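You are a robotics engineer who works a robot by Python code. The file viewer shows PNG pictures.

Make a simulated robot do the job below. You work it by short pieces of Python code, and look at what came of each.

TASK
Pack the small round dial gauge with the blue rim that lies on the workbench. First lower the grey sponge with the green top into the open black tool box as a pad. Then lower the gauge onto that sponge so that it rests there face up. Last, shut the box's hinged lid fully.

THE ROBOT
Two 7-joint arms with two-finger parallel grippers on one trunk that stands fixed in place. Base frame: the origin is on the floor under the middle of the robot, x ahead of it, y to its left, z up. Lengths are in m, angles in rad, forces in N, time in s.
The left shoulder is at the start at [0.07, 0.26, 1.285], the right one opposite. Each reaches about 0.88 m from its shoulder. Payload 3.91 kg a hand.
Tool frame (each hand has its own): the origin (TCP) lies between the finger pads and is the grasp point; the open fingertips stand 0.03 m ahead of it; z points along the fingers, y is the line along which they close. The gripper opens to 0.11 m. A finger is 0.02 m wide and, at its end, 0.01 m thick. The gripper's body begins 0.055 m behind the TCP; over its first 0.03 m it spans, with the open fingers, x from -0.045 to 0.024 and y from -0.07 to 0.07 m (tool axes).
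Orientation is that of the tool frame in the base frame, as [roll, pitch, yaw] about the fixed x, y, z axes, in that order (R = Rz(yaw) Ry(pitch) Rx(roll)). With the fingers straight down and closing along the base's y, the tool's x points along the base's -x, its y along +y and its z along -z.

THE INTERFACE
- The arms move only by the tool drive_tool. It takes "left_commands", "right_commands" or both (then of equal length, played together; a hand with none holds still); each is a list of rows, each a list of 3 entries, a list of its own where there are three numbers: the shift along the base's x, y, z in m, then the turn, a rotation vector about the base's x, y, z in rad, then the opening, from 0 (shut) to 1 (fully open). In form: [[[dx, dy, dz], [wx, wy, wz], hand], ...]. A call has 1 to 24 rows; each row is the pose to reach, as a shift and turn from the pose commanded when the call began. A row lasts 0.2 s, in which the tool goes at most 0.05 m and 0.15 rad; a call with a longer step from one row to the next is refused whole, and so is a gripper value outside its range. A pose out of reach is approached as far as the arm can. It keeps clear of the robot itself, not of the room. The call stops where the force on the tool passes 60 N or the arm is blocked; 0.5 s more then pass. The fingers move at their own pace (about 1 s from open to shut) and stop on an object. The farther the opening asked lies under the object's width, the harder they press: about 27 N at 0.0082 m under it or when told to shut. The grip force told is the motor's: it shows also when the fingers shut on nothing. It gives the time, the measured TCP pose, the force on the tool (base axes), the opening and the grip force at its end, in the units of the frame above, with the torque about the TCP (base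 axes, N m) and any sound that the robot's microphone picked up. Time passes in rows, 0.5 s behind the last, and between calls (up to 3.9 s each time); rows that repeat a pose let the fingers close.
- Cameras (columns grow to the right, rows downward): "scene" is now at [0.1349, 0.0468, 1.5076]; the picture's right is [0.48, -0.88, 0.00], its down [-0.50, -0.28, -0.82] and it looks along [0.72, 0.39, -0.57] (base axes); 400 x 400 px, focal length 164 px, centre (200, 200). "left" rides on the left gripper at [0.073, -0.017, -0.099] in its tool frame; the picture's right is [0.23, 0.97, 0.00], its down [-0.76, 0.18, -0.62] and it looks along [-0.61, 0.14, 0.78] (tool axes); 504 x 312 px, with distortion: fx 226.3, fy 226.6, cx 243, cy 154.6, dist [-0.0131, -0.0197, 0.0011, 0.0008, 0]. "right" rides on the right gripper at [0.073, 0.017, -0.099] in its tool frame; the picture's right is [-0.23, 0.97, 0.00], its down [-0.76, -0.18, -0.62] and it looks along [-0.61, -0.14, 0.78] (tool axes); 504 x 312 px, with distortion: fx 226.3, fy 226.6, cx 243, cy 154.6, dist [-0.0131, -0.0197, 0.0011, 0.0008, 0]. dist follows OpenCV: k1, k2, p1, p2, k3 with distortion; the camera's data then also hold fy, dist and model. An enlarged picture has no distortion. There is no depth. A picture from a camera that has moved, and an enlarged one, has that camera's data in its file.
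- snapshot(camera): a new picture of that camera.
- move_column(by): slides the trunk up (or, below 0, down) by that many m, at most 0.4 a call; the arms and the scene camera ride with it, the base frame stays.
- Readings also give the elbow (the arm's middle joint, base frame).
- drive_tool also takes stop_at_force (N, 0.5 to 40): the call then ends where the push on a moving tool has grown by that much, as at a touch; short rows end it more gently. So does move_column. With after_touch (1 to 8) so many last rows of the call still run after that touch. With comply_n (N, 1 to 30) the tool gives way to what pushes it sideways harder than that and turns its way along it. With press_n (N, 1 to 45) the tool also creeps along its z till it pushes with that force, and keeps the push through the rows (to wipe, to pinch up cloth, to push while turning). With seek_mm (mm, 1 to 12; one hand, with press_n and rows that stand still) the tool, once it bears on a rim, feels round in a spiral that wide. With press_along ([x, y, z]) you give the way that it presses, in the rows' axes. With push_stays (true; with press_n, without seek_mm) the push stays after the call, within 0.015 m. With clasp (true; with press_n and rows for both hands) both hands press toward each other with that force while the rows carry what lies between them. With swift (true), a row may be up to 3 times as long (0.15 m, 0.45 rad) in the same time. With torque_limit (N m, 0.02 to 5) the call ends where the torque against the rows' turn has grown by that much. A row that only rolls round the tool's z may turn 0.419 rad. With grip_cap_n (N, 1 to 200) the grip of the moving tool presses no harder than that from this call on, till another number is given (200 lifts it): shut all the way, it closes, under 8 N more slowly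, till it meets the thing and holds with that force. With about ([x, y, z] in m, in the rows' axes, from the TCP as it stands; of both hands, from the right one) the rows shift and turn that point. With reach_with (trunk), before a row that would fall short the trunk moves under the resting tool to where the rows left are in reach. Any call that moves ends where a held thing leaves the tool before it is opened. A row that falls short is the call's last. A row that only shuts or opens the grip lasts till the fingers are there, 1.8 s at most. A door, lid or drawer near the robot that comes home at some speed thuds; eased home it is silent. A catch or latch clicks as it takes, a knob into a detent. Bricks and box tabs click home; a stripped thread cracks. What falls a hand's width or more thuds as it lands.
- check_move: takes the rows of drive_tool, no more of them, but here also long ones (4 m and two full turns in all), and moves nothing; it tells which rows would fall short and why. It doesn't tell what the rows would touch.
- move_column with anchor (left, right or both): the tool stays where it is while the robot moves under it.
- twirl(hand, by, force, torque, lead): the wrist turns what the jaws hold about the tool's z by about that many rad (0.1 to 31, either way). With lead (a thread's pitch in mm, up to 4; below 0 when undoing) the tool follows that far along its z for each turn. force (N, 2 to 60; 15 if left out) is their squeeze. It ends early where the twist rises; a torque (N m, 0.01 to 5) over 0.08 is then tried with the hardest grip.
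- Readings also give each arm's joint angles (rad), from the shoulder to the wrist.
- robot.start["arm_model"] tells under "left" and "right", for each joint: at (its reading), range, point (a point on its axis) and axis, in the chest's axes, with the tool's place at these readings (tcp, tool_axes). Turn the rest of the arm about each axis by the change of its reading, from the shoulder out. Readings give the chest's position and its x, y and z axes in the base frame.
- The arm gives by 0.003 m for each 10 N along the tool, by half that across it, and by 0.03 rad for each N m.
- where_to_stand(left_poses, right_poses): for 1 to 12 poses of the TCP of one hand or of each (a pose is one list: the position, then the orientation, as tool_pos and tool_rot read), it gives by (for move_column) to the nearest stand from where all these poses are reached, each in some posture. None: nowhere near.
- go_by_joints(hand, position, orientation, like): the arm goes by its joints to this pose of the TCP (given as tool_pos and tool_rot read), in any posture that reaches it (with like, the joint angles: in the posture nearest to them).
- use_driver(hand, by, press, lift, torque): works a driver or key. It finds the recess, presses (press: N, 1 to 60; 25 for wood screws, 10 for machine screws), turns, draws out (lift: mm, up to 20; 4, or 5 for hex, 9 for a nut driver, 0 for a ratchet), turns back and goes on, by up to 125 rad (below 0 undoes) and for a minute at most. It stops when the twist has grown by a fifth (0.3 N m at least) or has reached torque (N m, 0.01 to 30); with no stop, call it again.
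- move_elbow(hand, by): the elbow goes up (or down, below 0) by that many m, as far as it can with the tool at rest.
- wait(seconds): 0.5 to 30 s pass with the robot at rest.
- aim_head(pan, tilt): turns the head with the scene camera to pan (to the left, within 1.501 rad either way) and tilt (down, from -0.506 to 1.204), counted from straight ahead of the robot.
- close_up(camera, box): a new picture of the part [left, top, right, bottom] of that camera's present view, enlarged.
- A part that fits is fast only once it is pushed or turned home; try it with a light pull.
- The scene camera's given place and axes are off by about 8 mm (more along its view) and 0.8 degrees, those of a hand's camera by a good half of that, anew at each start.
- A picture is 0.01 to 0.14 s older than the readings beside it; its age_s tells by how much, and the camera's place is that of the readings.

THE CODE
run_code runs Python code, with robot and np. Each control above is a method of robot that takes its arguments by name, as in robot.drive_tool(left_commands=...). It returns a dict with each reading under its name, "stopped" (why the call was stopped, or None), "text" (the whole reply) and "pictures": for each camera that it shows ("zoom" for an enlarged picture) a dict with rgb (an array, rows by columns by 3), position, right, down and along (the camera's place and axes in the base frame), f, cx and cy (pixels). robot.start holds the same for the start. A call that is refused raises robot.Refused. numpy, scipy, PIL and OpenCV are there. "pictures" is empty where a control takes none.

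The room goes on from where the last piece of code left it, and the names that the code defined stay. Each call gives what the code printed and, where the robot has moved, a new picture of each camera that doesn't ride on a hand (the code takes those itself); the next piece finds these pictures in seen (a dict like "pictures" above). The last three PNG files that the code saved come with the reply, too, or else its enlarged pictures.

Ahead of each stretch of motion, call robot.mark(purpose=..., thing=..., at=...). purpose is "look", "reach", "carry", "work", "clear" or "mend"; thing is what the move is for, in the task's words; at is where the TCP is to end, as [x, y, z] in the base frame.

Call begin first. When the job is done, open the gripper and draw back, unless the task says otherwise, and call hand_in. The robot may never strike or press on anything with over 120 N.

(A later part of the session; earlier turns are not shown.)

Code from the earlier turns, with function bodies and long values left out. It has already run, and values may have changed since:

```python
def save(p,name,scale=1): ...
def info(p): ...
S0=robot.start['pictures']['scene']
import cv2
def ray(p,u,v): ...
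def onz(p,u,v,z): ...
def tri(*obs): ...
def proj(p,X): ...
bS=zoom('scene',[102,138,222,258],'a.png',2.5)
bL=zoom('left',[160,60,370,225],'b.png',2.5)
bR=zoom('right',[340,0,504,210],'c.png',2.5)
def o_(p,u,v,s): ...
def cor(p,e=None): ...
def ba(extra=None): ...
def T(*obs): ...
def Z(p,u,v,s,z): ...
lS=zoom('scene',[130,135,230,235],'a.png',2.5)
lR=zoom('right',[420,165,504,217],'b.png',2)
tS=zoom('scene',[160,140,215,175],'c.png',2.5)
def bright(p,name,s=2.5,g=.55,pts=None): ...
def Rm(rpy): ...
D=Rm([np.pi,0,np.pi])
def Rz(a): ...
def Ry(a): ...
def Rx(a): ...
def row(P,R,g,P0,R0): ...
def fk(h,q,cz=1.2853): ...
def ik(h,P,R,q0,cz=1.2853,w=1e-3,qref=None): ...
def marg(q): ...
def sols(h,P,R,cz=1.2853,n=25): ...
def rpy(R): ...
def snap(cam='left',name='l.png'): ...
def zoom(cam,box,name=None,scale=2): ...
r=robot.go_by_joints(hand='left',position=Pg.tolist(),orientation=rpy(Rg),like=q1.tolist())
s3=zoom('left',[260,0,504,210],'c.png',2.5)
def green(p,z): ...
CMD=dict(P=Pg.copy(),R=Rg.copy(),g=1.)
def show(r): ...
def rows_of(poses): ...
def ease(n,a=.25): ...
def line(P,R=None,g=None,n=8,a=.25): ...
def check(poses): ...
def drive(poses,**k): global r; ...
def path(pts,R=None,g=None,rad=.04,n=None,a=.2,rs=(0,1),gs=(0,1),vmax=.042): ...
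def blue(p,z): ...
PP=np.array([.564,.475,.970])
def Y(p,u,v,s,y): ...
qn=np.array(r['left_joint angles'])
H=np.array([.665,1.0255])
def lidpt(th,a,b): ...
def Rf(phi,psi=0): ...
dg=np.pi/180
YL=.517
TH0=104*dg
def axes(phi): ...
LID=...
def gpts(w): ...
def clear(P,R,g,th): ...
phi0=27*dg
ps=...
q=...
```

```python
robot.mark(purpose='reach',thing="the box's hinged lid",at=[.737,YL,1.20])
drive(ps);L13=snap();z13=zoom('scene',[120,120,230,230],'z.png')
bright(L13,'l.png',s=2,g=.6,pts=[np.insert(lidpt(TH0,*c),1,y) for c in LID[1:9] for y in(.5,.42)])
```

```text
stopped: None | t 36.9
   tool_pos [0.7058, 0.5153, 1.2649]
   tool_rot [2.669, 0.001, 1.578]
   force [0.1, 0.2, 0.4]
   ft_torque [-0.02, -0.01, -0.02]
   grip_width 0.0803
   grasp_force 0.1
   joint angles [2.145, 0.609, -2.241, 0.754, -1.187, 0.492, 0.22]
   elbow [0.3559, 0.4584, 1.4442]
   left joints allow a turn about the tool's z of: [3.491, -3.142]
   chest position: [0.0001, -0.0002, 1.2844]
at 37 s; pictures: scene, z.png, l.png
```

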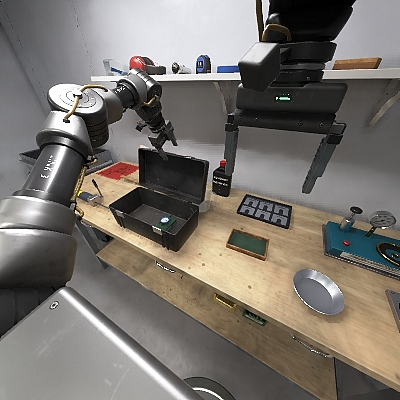

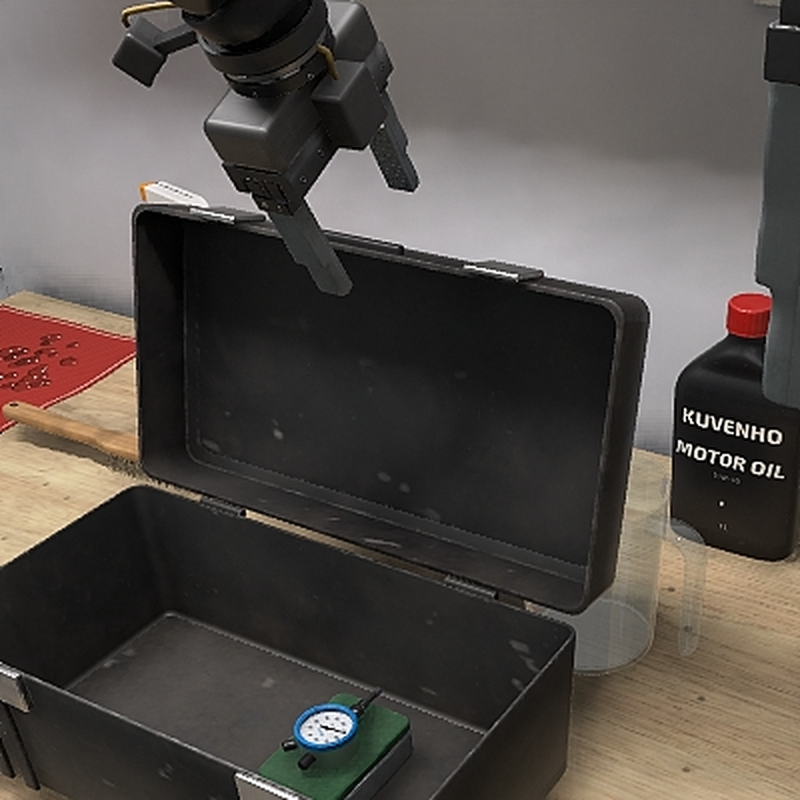

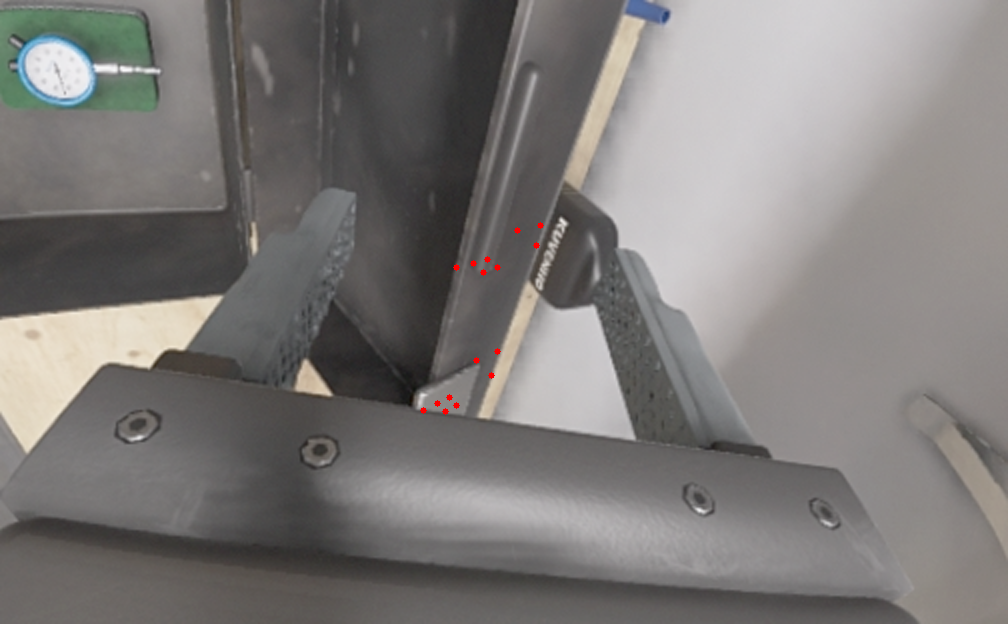

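```python
def fork(thd,back=0.):
    th=thd*dg;phi=np.interp(thd,[0,63,104],[52,27,27])*dg;yt,zt=axes(phi)
    C0=lidpt(th,.209,0);C1=lidpt(th,.209,.043);C2=lidpt(th,.197,.058);n=np.array([np.sin(th),np.cos(th)])
    if thd>=63:
        yF=max(C1@yt,C2@yt)+back;zT=C2@zt+np.interp(thd,[63,104],[.016,.020])
        far=yF*yt+zT*zt
        w=min(.11,max(.067,((far-H)@n+.004)/(yt@n)));yN=yF-w
    else:
        yN=C0@yt-np.interp(thd,[45,63],[0,.009]);zT=C0@zt+np.interp(thd,[8,63],[.018,.028])
        near=yN*yt+zT*zt
        w=min(.11,max(.067,(np.interp(thd,[40,63],[.072,.058])-(near-H)@n)/(yt@n)))
    c=(yN+w/2)*yt+(zT-.03)*zt
    return np.array([c[0],YL,c[1]]),Rf(phi),w/.11
q=np.array(r['left_joint angles'])
allp=[fork(104,.007)]+[fork(t) for t in np.linspace(104,8,17)]
for t,(P,R,g) in zip([104]+list(np.linspace(104,8,17)),allp):
    q,e=ik('left',P,R,q);print(t,P,round(g*.11,3),round(clear(P,R,g,t*dg)),q,round(e,4),fk('left',q)[2][3])
check(allp)
ps=line(*fork(104,.007),n=6,a=.3)
print([round(clear(P,R,g,TH0)) for P,R,g in ps],[round(clear(P,R,.74,TH0)) for P,R,g in ps])
e13=zoom('left',[170,10,340,215],None);bright(e13,'z.png',s=2.5,g=.7)
```

```text
104 [0.723 0.517 1.191] 0.107 4 [ 2.01   0.653 -2.191  0.802 -1.063  0.408  0.265] 0.0 [0.365 0.47  1.403]
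104.0 [0.72  0.517 1.189] 0.1 3 [ 2.014  0.669 -2.181  0.833 -1.064  0.389  0.273] 0.0 [0.361 0.475 1.404]
98.0 [0.705 0.517 1.202] 0.089 4 [ 2.063  0.715 -2.163  0.926 -1.099  0.348  0.291] 0.0 [0.346 0.489 1.413]
92.0 [0.689 0.517 1.212] 0.081 3 [ 2.105  0.766 -2.136  1.022 -1.138  0.303  0.31 ] 0.0 [0.33  0.503 1.419]
86.0 [0.67  0.517 1.219] 0.075 2 [ 2.154  0.816 -2.135  1.126 -1.16   0.272  0.344] 0.0 [0.312 0.518 1.425]
80.0 [0.651 0.517 1.225] 0.07 2 [ 2.195  0.87  -2.122  1.226 -1.191  0.236  0.374] 0.0 [0.295 0.532 1.427]
74.0 [0.631 0.517 1.227] 0.067 1 [ 2.232  0.925 -2.11   1.325 -1.221  0.203  0.406] 0.0 [0.277 0.546 1.426]
68.0 [0.609 0.517 1.227] 0.067 0 [ 2.277  0.981 -2.118  1.431 -1.241  0.177  0.444] 0.0 [0.258 0.56  1.424]
62.0 [0.588 0.517 1.224] 0.067 1 [ 2.317  1.039 -2.127  1.536 -1.252  0.146  0.483] 0.0 [0.24  0.573 1.419]
56.0 [0.572 0.517 1.216] 0.07 4 [ 2.34   1.115 -2.121  1.65  -1.238  0.083  0.52 ] 0.0 [0.219 0.588 1.406]
50.0 [0.557 0.517 1.207] 0.073 3 [ 2.355  1.187 -2.117  1.753 -1.223  0.022  0.546] 0.0 [0.2   0.601 1.391]
44.0 [0.543 0.517 1.197] 0.076 0 [ 2.364  1.258 -2.115  1.844 -1.205 -0.04   0.563] 0.0 [0.182 0.612 1.375]
38.0 [0.529 0.517 1.184] 0.081 1 [ 2.364  1.332 -2.114  1.931 -1.183 -0.104  0.569] 0.0 [0.163 0.621 1.356]
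32.0 [0.515 0.517 1.169] 0.084 2 [ 2.354  1.405 -2.116  2.008 -1.153 -0.17   0.562] 0.0 [0.145 0.629 1.336]
26.0 [0.504 0.517 1.152] 0.087 3 [ 2.333  1.476 -2.119  2.072 -1.11  -0.235  0.54 ] 0.0 [0.127 0.634 1.317]
20.0 [0.494 0.517 1.135] 0.09 4 [ 2.297  1.542 -2.125  2.122 -1.046 -0.3    0.5  ] 0.0 [0.11  0.637 1.298]
14.0 [0.487 0.517 1.117] 0.094 3 [ 2.245  1.601 -2.134  2.157 -0.957 -0.361  0.44 ] 0.0 [0.093 0.639 1.282]
8.0 [0.481 0.517 1.099] 0.098 3 [ 2.173  1.649 -2.146  2.178 -0.836 -0.415  0.362] 0.0 [0.078 0.639 1.269]
every row is in reach
[28, 23, 20, 12, 6, 4] [27, 19, 7, 0, -3, -5]
at 37 s; pictures: scene, z.png
```

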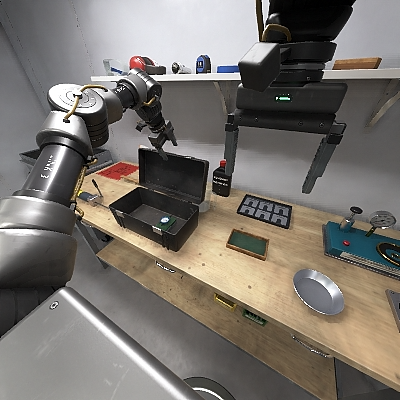

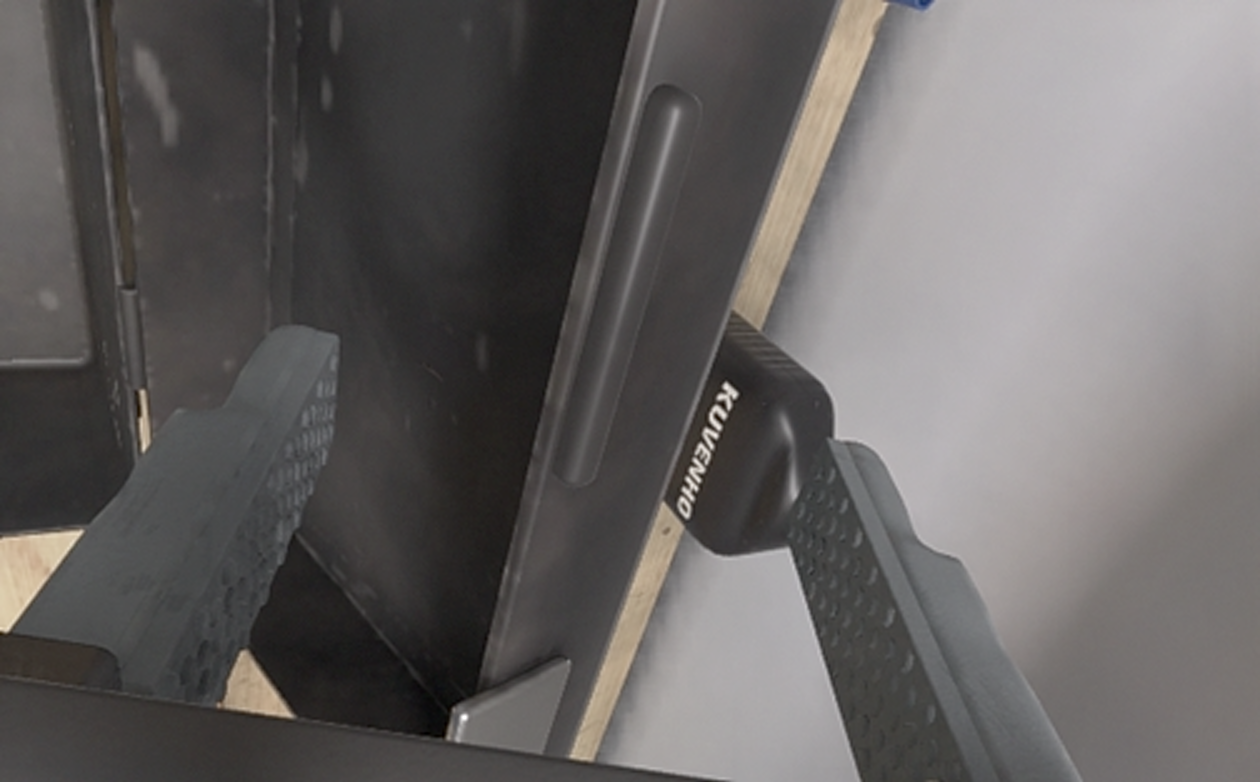

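```python
P,R,g=fork(104,.010)
ps=[(p,R_,g) for p,R_,_ in line(P,R,g,n=6,a=.3)]
robot.mark(purpose='reach',thing="the box's hinged lid",at=P.tolist())
drive(ps);L14=snap();z14=zoom('scene',[120,120,230,230],'z.png')
bright(L14,'l.png',s=2,g=.7,pts=[np.insert(lidpt(TH0,*c),1,y) for c in LID[1:9] for y in(.527,)])
```

```text
stopped: None | t 38.6
   tool_pos [0.7231, 0.5152, 1.1895]
   tool_rot [2.669, 0.001, 1.578]
   force [0.0, -0.3, 0.2]
   ft_torque [-0.03, -0.03, 0.01]
   grip_width 0.1098
   grasp_force 0.1
   joint angles [2.004, 0.642, -2.176, 0.784, -1.075, 0.405, 0.26]
   elbow [0.3653, 0.4692, 1.4036]
   left joints allow a turn about the tool's z of: [3.491, -3.316]
   chest position: [-0.0, -0.0003, 1.2844]
at 39 s; pictures: scene, z.png, l.png
```

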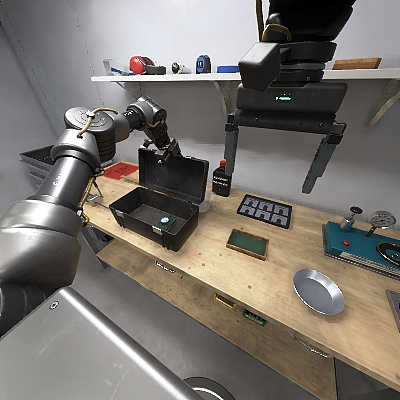

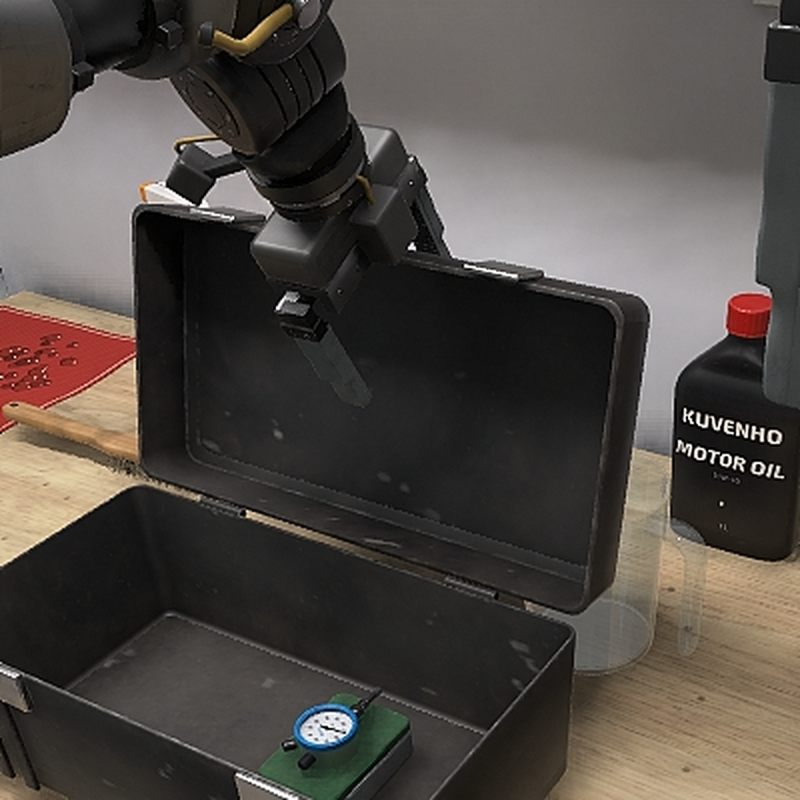

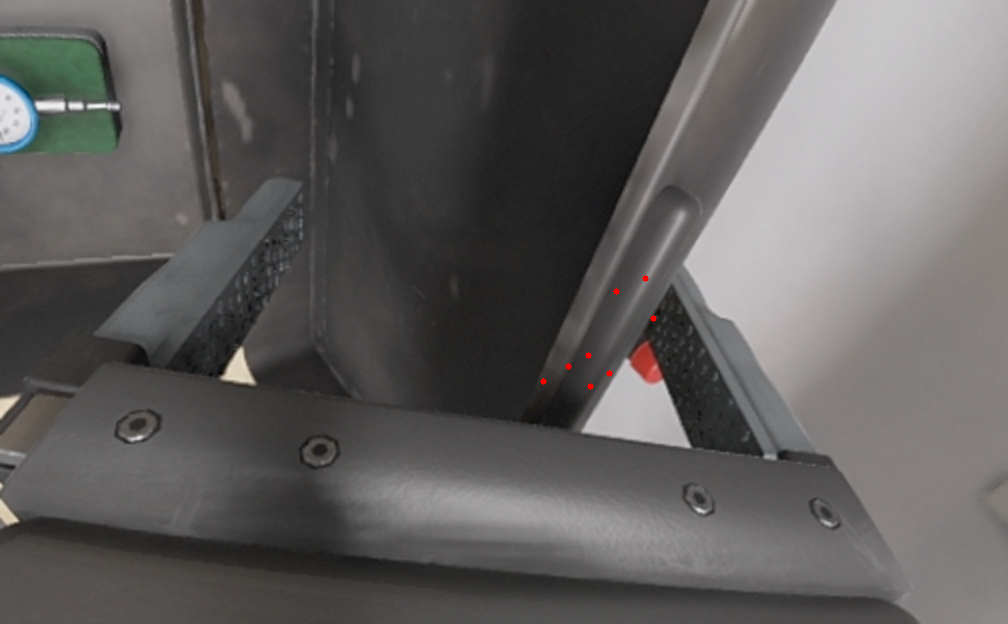

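```python
robot.mark(purpose='work',thing="the box's hinged lid",at=fork(8)[0].tolist())
drive([fork(t) for t in(104,102,100,98,96)],stop_at_force=8)
L15=snap();z15=zoom('scene',[120,120,230,230],'z.png')
bright(L15,'l.png',s=2,g=.7,pts=[np.insert(lidpt(96*dg,*c),1,y) for c in LID[1:9] for y in(.527,)])
```

```text
stopped: stopped in row 4 (left hand): the force on the tool changed by as much as was asked; the commanded pose now lies on the row's line, as far along as the tool got | t 40.0
   tool_pos [0.7168, 0.5138, 1.2001]
   tool_rot [2.657, 0.001, 1.575]
   force [3.8, 1.3, 4.8]
   ft_torque [0.05, -0.14, -0.05]
   grip_width 0.0902
   grasp_force 3.4
   joint angles [2.033, 0.689, -2.147, 0.871, -1.087, 0.353, 0.279]
   elbow [0.3526, 0.4802, 1.4062]
   left joints allow a turn about the tool's z of: [3.491, -3.142]
   chest position: [0.0014, 0.0008, 1.2849]
   stopped in row 4 (left hand): the force on the tool changed by as much as was asked; the commanded pose now lies on the row's line, as far along as the tool got
at 40 s; pictures: scene, z.png, l.png
```

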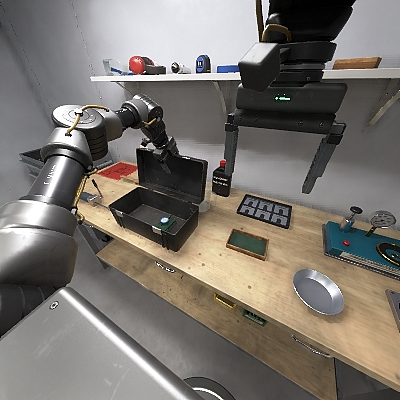

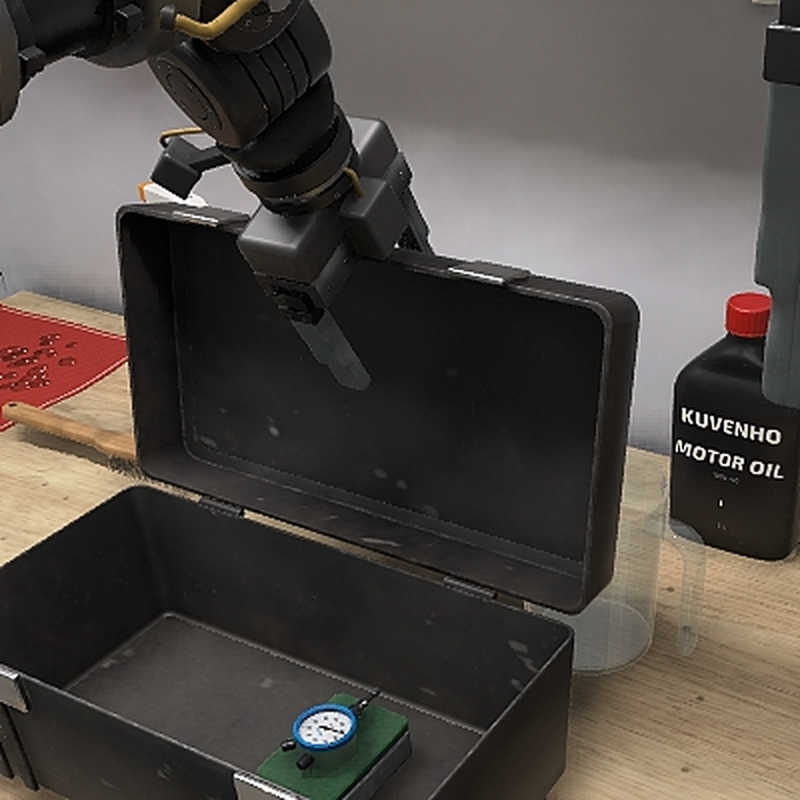

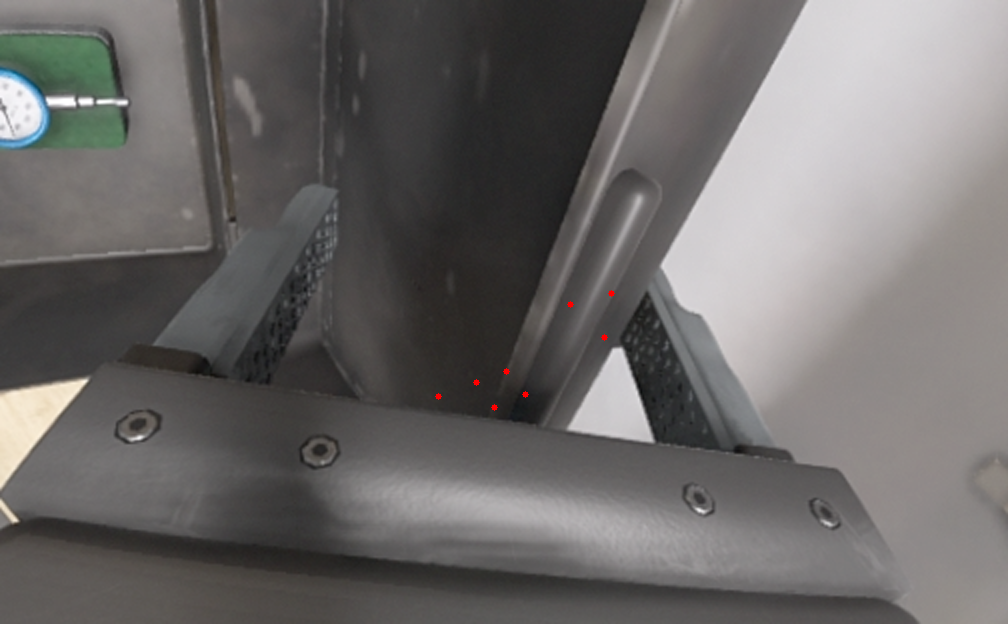

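```python
def ang(p,u,v,s,a=.208,b=0.):
    p,u,v=o_(p,u,v,s);o,d=ray(cor(p),u,v);o2=o[[0,2]]-H;d2=d[[0,2]]
    ts=np.roots([d2@d2,2*o2@d2,o2@o2-a*a-b*b]);out=[]
    for t in sorted(ts.real):
        X=o2+t*d2;out.append(round((np.arctan2(X[1],-X[0])-np.arctan2(b,a))/dg,1))
    return out
print(ang(L13,456,268,2),ang(L14,570,312,2),ang(L15,530,312,2))
# rim edge and outer edge as lines along y, from two hand views
def edge2d(*obs):
    A=np.zeros((2,2));b=np.zeros(2)
    for p,u,v in obs:
        o,d=ray(cor(p),u,v);d2=d[[0,2]]/np.linalg.norm(d[[0,2]]);M=np.eye(2)-np.outer(d2,d2);A+=M;b+=M@o[[0,2]]
    X=np.linalg.solve(A,b);return X,(X-H)@[-np.cos(TH0),np.sin(TH0)],(X-H)@[np.sin(TH0),np.cos(TH0)]
print('inner rim',edge2d(o_(e13,572,290,2.5),o_(L14,570,312,2)))
print('outer',edge2d(o_(e13,775,185,2.5),o_(L14,740,150,2)))
yt,zt=axes(27*dg);Pm=np.array(r['left_tool_pos'])[[0,2]]
far=Pm+.03*zt+.0451*yt
for t in(99,100,101):
    print(t,[( round((far-lidpt(t*dg,*c))@yt,4),round((far-lidpt(t*dg,*c))@zt,4)) for c in((.209,.044),(.197,.058))],fork(t)[0],fork(t)[2]*.11)
```

```text
[np.float64(104.3), np.float64(-167.1)] [np.float64(104.2), np.float64(156.4)] [np.float64(100.8), np.float64(169.5)]
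inner rim (array([0.718, 1.226]), np.float64(0.20697039778116394), np.float64(0.0027558307601019847))
outer (array([0.767, 1.21 ]), np.float64(0.20328151814337594), np.float64(0.05469781951749003))
99 [(np.float64(0.0121), np.float64(0.0412)), (np.float64(0.0078), np.float64(0.0232))] [0.708 0.517 1.2  ] 0.09081265417582335
100 [(np.float64(0.0096), np.float64(0.0384)), (np.float64(0.0056), np.float64(0.0204))] [0.71  0.517 1.198] 0.09240942193453108
101 [(np.float64(0.0072), np.float64(0.0356)), (np.float64(0.0035), np.float64(0.0175))] [0.713 0.517 1.196] 0.09407617290077872
at 40 s; pictures: none, as the robot has not moved
```

```python
CMD.update(P=np.array([.716,.514,1.1992]),R=Rf(27*dg),g=.0902/.11)
YL=.515
LID=[(.005,0),(.209,0),(.209,.008),(.215,.008),(.215,.015),(.209,.015),(.209,.054),(.197,.054),(.197,.06),(.017,.06),(.017,.054),(.005,.054)]
def fork(thd):
    th=thd*dg;phi=np.interp(thd,[0,63,104],[52,27,27])*dg;yt,zt=axes(phi)
    C0=lidpt(th,.209,0);K=lidpt(th,.207,.056);n=np.array([np.sin(th),np.cos(th)])
    if thd>=63:
        yF=K@yt+np.interp(thd,[63,100],[.002,-.001]);zT=K@zt+np.interp(thd,[63,84,95,100.6],[.021,.021,.024,.0285])
        w=np.interp(thd,[70,84],[.069,.0902]);yN=yF-w
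    else:
        yN=C0@yt-np.interp(thd,[45,63],[0,.011]);zT=C0@zt+np.interp(thd,[8,63],[.017,.023])
        near=yN*yt+zT*zt
        w=min(.11,max(.069,(np.interp(thd,[40,63],[.074,.060])-(near-H)@n)/(yt@n)))
    c=(yN+w/2)*yt+(zT-.03)*zt
    return np.array([c[0],YL,c[1]]),Rf(phi),w/.11
print(fork(100.6)[0],CMD['P'])
drive([fork(t) for t in(98.5,96,93,90,87,84)],stop_at_force=9)
L16=snap();z16=zoom('scene',[120,120,230,230],'z.png')
bright(L16,'l.png',s=2,g=.7,pts=[np.insert(lidpt(84*dg,*c),1,y) for c in LID[1:9] for y in(.525,)])
```

```text
[0.716 0.515 1.199] [0.716 0.514 1.199]
stopped: None | t 43.2
   tool_pos [0.654, 0.5166, 1.2205]
   tool_rot [2.669, -0.003, 1.575]
   force [1.4, 0.6, -0.1]
   ft_torque [-0.03, 0.04, 0.03]
   grip_width 0.089
   grasp_force 0.2
   joint angles [2.168, 0.869, -2.084, 1.215, -1.203, 0.215, 0.368]
   elbow [0.2961, 0.5332, 1.4203]
   left joints allow a turn about the tool's z of: [3.491, -2.793]
   chest position: [0.0005, 0.0002, 1.2845]
at 43 s; pictures: scene, z.png, l.png
```

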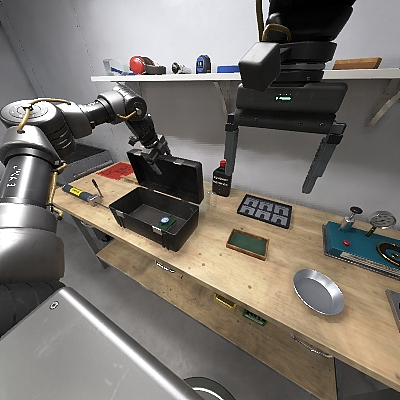

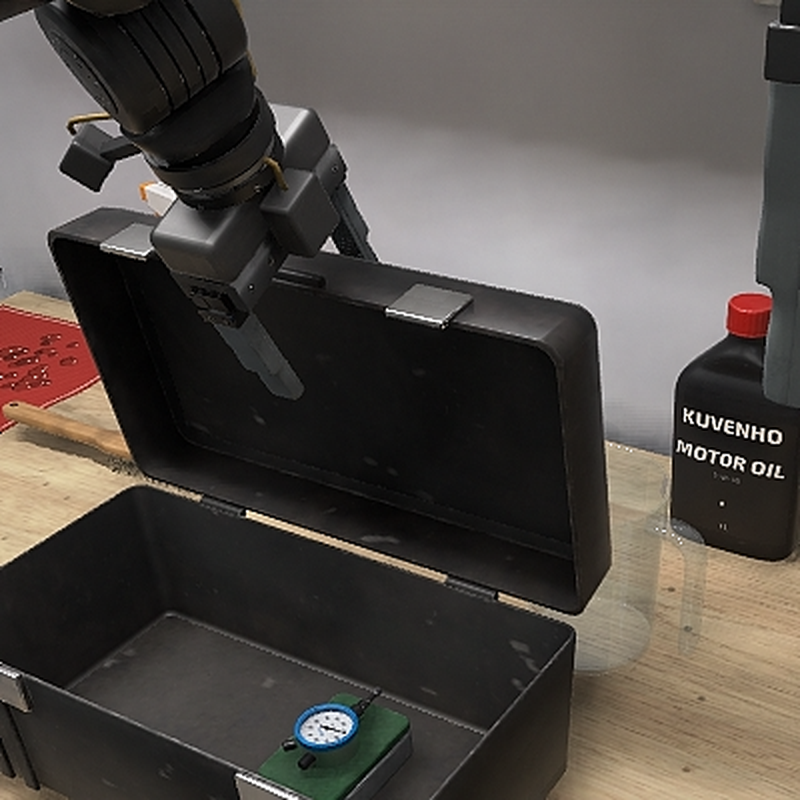

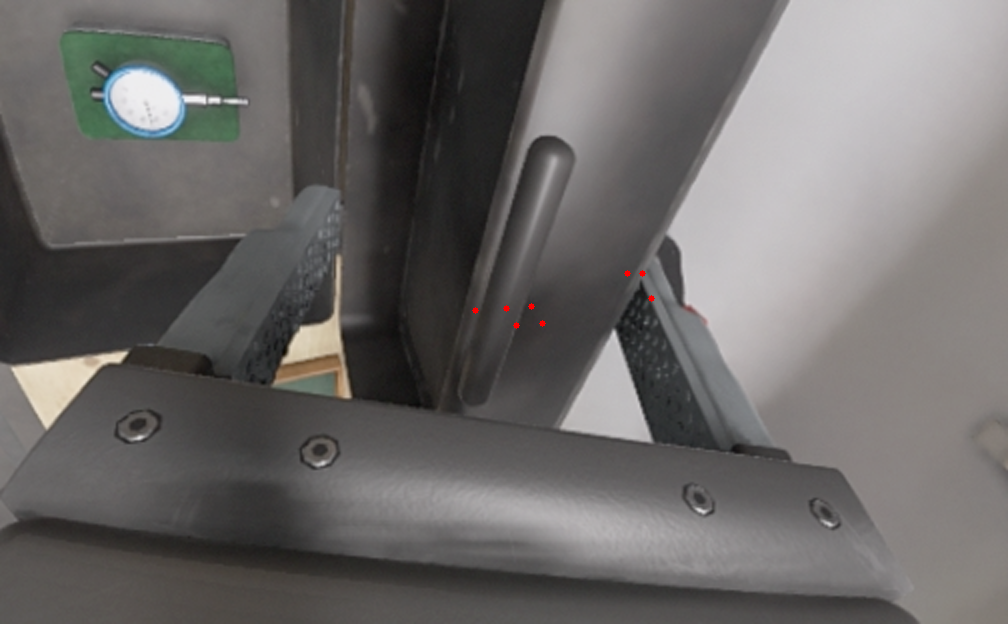

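```python
ps=[fork(84+(28-84)*s) for s in ease(16,.12)]
if check(ps):
    drive(ps)
    L17=snap();z17=zoom('scene',[95,140,215,260],'z.png')
    bright(L17,'l.png',s=2,g=.7,pts=[np.insert(lidpt(28*dg,*c),1,y) for c in LID[1:9] for y in(.525,)])
```

```text
every row is in reach
stopped: None | t 46.8
   tool_pos [0.502, 0.5159, 1.1553]
   tool_rot [2.428, -0.001, 1.576]
   force [-1.9, 1.2, -0.7]
   ft_torque [0.0, -0.01, -0.05]
   grip_width 0.0856
   grasp_force 1.5
   joint angles [2.269, 1.463, -2.039, 2.066, -1.14, -0.225, 0.557]
   elbow [0.1314, 0.6332, 1.321]
   left joints allow a turn about the tool's z of: [3.491, -2.443]
   chest position: [0.0002, 0.0004, 1.2848]
at 47 s; pictures: scene, z.png, l.png
```

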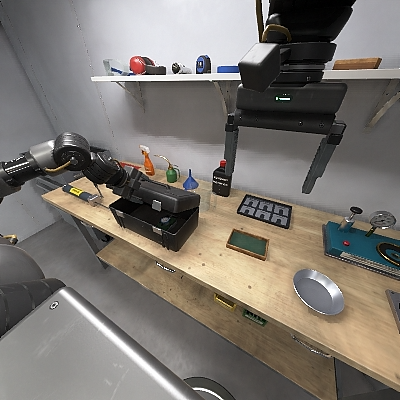

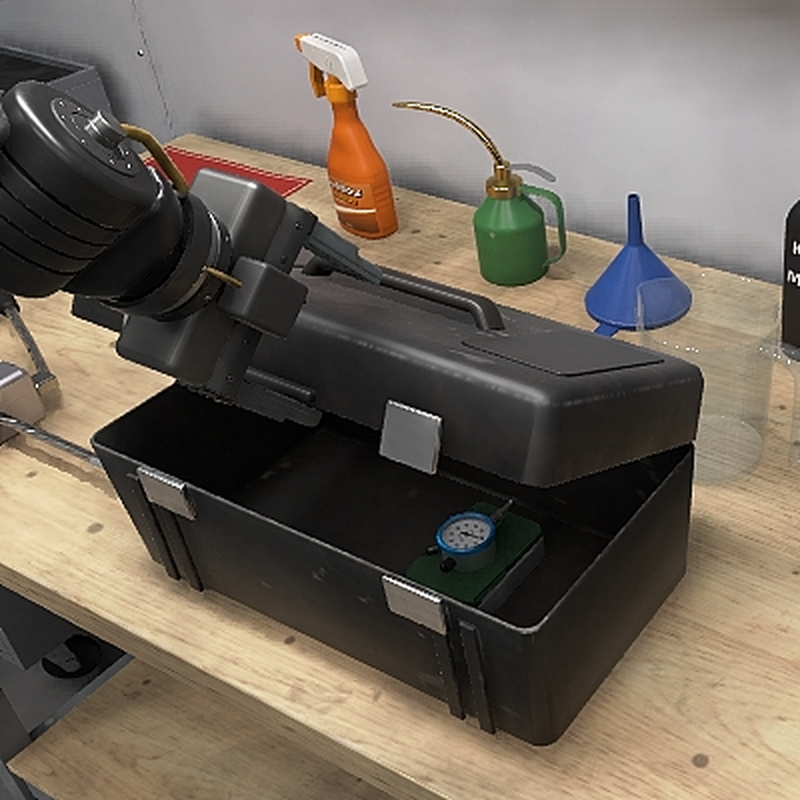

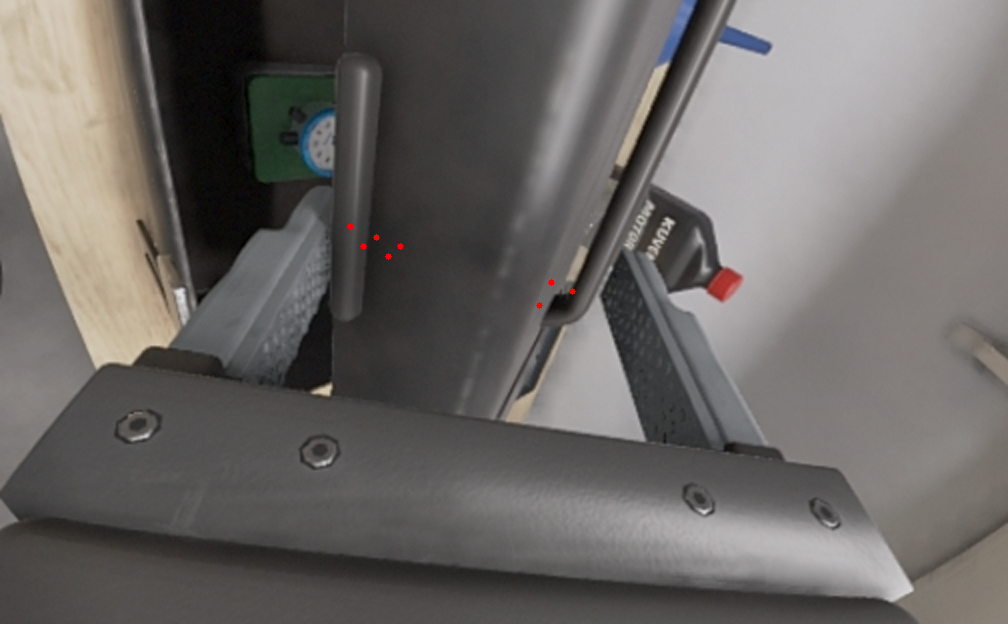

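```python
e17=zoom('left',[40,20,210,190],None)
bright(e17,'a.png',s=2.5,g=.6,pts=[[.456,y,1.023] for y in(.46,.5,.54,.58)]+[np.array(r['left_tool_pos'])+Rm(r['left_tool_rot'])@np.array([x,-.0428,z]) for x in(-.01,.01) for z in(.03,.02,.01)])
f17=zoom('scene',[118,183,158,223],None)
bright(f17,'b.png',s=2.2,g=.6)
print(ang(L17,333,350,2,a=.209))
```

```text
[np.float64(26.9), np.float64(-82.1)]
at 47 s; pictures: a.png, b.png
```

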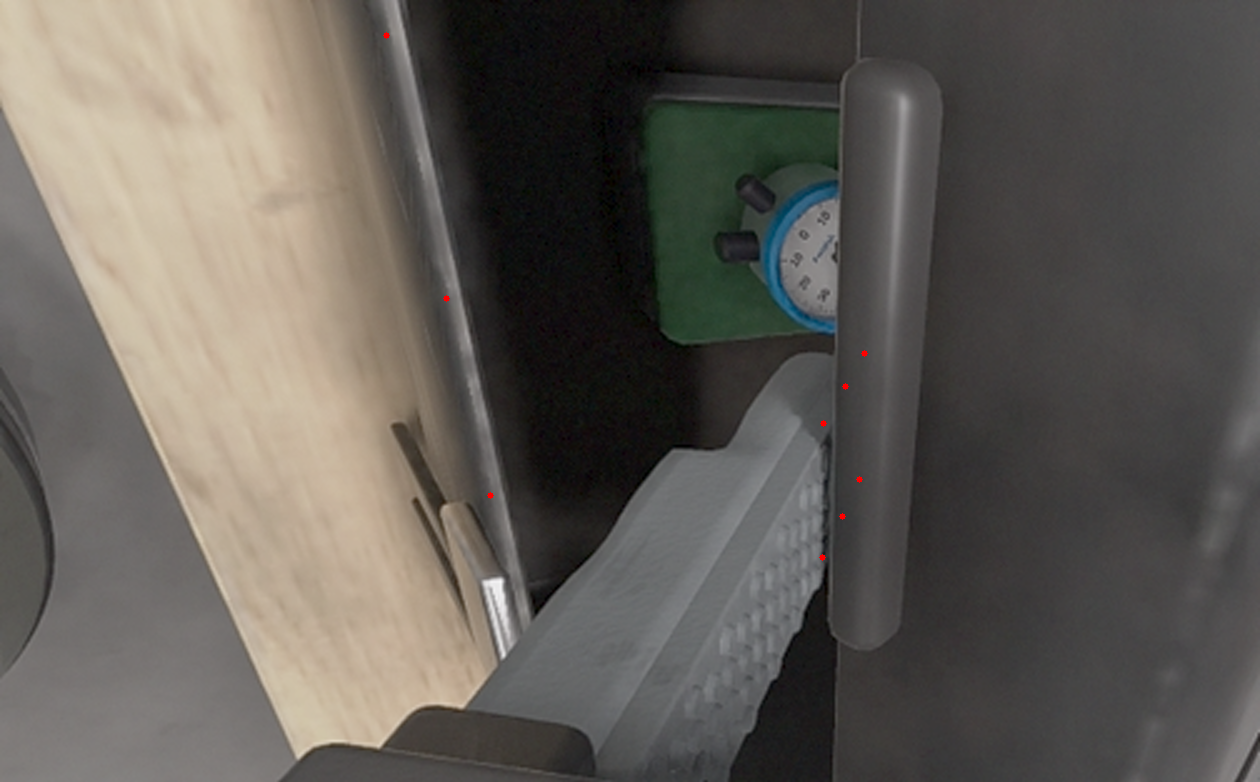

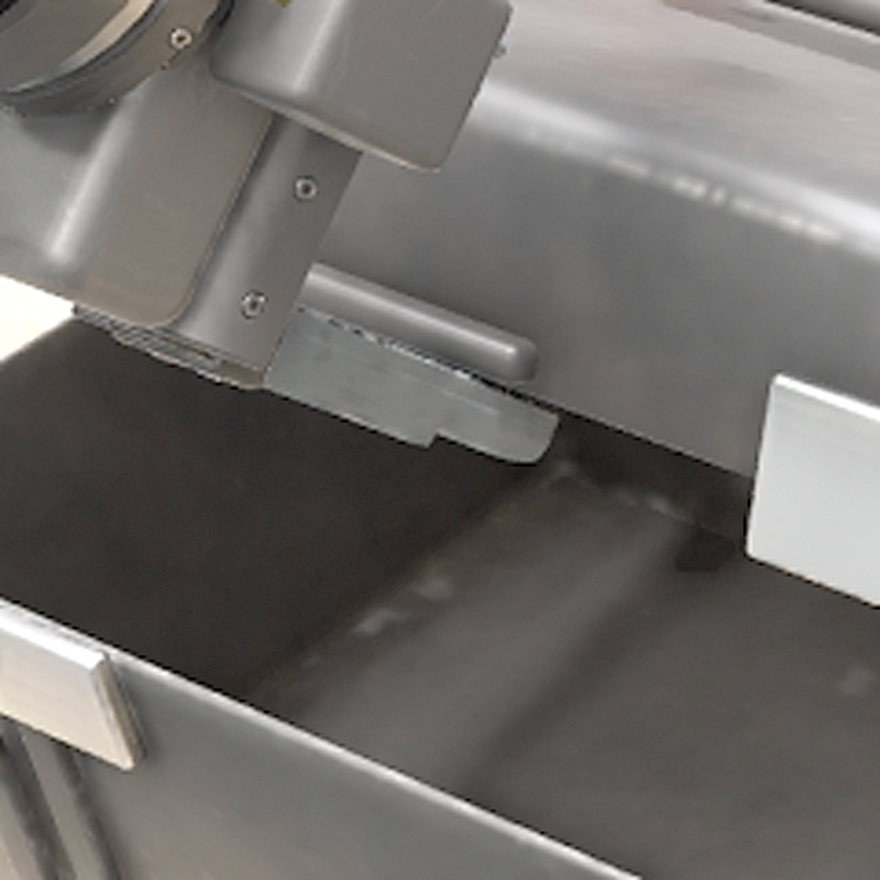

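```python
print(CMD['P'],r['left_tool_pos'])
corner=np.array([.456,1.023])
phiE=50*dg;ytE,ztE=axes(phiE);wE=.102
def tippose(E,w=wE,phi=phiE):
    yt,zt=axes(phi);c=np.array(E)+w/2*yt-.03*zt;return np.array([c[0],YL,c[1]]),Rf(phi),w/.11
E0=corner+.022*ytE-.003*ztE
ps=[fork(t) for t in(26.5,23,19,15,11.5,9)]+[tippose(E0)]
for p in ps: print(p[0],p[2]*.11)
if check(ps+[tippose(corner-.01*ytE-.002*ztE)]):
    robot.mark(purpose='work',thing="the box's hinged lid",at=tippose(corner-.008*ytE-.002*ztE)[0].tolist())
    drive(ps)
    L18=snap();z18=zoom('scene',[100,170,190,260],'z.png')
    e18=zoom('left',[70,20,250,190],None)
    bright(e18,'a.png',s=2.5,g=.6,pts=[[.456,y,1.023] for y in(.46,.48,.5,.54,.56)]+[np.array(r['left_tool_pos'])+Rm(r['left_tool_rot'])@np.array([x,-r['left_grip_width']/2,z]) for x in(-.01,.01) for z in(.03,.02,.01)])
```

```text
[0.506 0.515 1.16 ] [0.502, 0.5159, 1.1553]
[0.503 0.515 1.156] 0.08751048201727142
[0.498 0.515 1.146] 0.08943027694747213
[0.492 0.515 1.134] 0.09180614059935108
[0.487 0.515 1.122] 0.09439652347215033
[0.484 0.515 1.111] 0.09685872856709253
[0.482 0.515 1.104] 0.0987405009655407
[0.478 0.515 1.1  ] 0.102
every row is in reach
stopped: None | t 48.5
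   tool_pos [0.4758, 0.5176, 1.0949]
   tool_rot [2.265, 0.0, 1.576]
   force [-0.4, 0.8, -3.0]
   ft_torque [0.06, -0.04, -0.02]
   grip_width 0.1029
   grasp_force 1.1
   joint angles [2.128, 1.676, -2.128, 2.201, -0.789, -0.443, 0.333]
   elbow [0.0665, 0.6382, 1.2647]
   left joints allow a turn about the tool's z of: [3.316, -2.618]
   chest position: [0.0006, 0.0004, 1.2848]
at 49 s; pictures: scene, l.png, z.png, a.png
```

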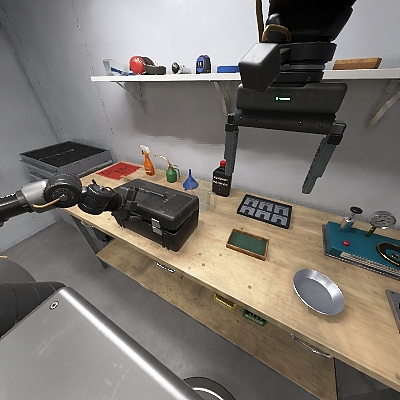

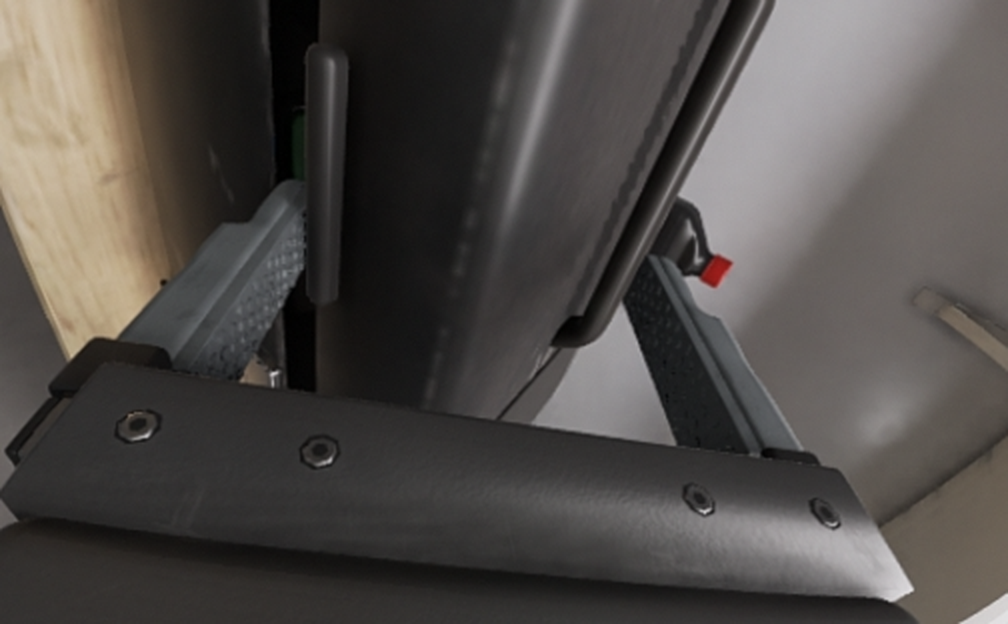

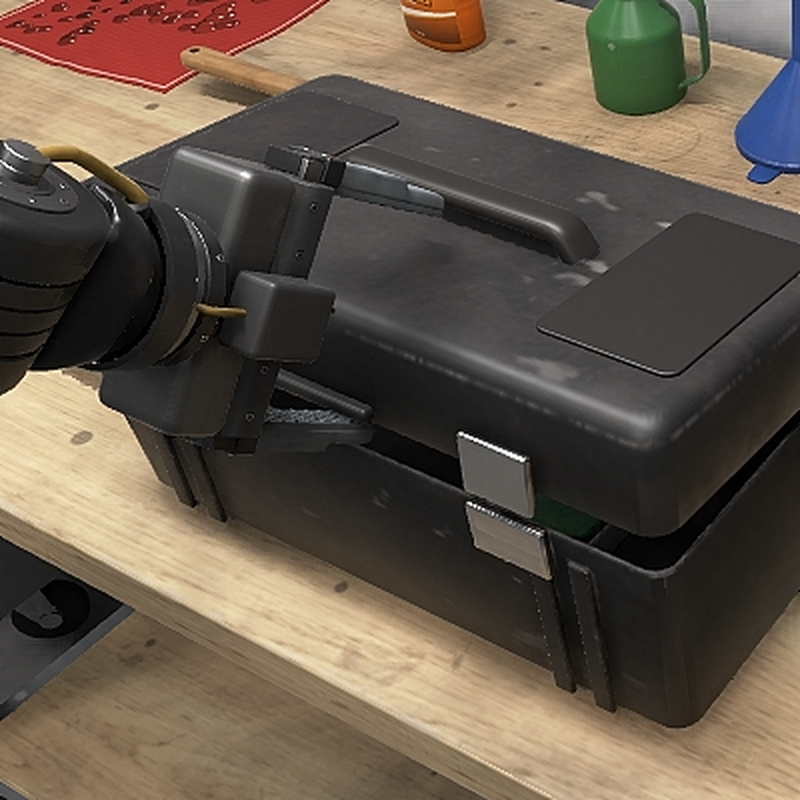

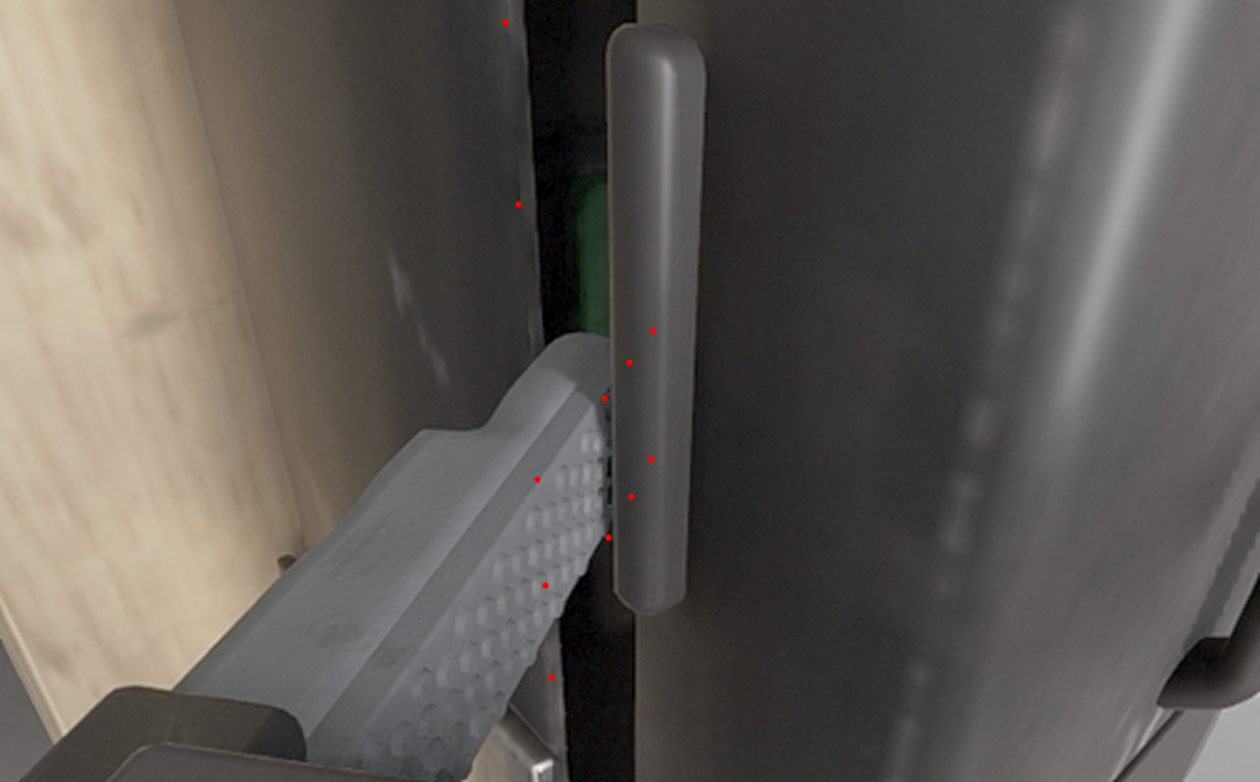

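```python
ps=[tippose(corner+s*ytE-.0038*ztE,w=wE) for s in(.019,.016,.013,.010,.0075,.005,.0025,0,-.0025,-.005)]
drive(ps,stop_at_force=8)
L19=snap();z19=zoom('scene',[100,170,205,260],'z.png')
e19=zoom('left',[70,20,250,190],None);bright(e19,'a.png',s=2.5,g=.6)
```

```text
stopped: None | t 50.8
   tool_pos [0.4578, 0.5162, 1.075]
   tool_rot [2.265, 0.002, 1.576]
   force [-0.2, -0.3, 0.7]
   ft_torque [0.03, 0.0, 0.01]
   grip_width 0.102
   grasp_force 0.1
   joint angles [2.091, 1.735, -2.152, 2.231, -0.73, -0.466, 0.272]
   elbow [0.0465, 0.6367, 1.2545]
   left joints allow a turn about the tool's z of: [3.142, -2.618]
   chest position: [0.0003, 0.0002, 1.2848]
   heard: click
at 51 s; pictures: scene, l.png, z.png, a.png
```

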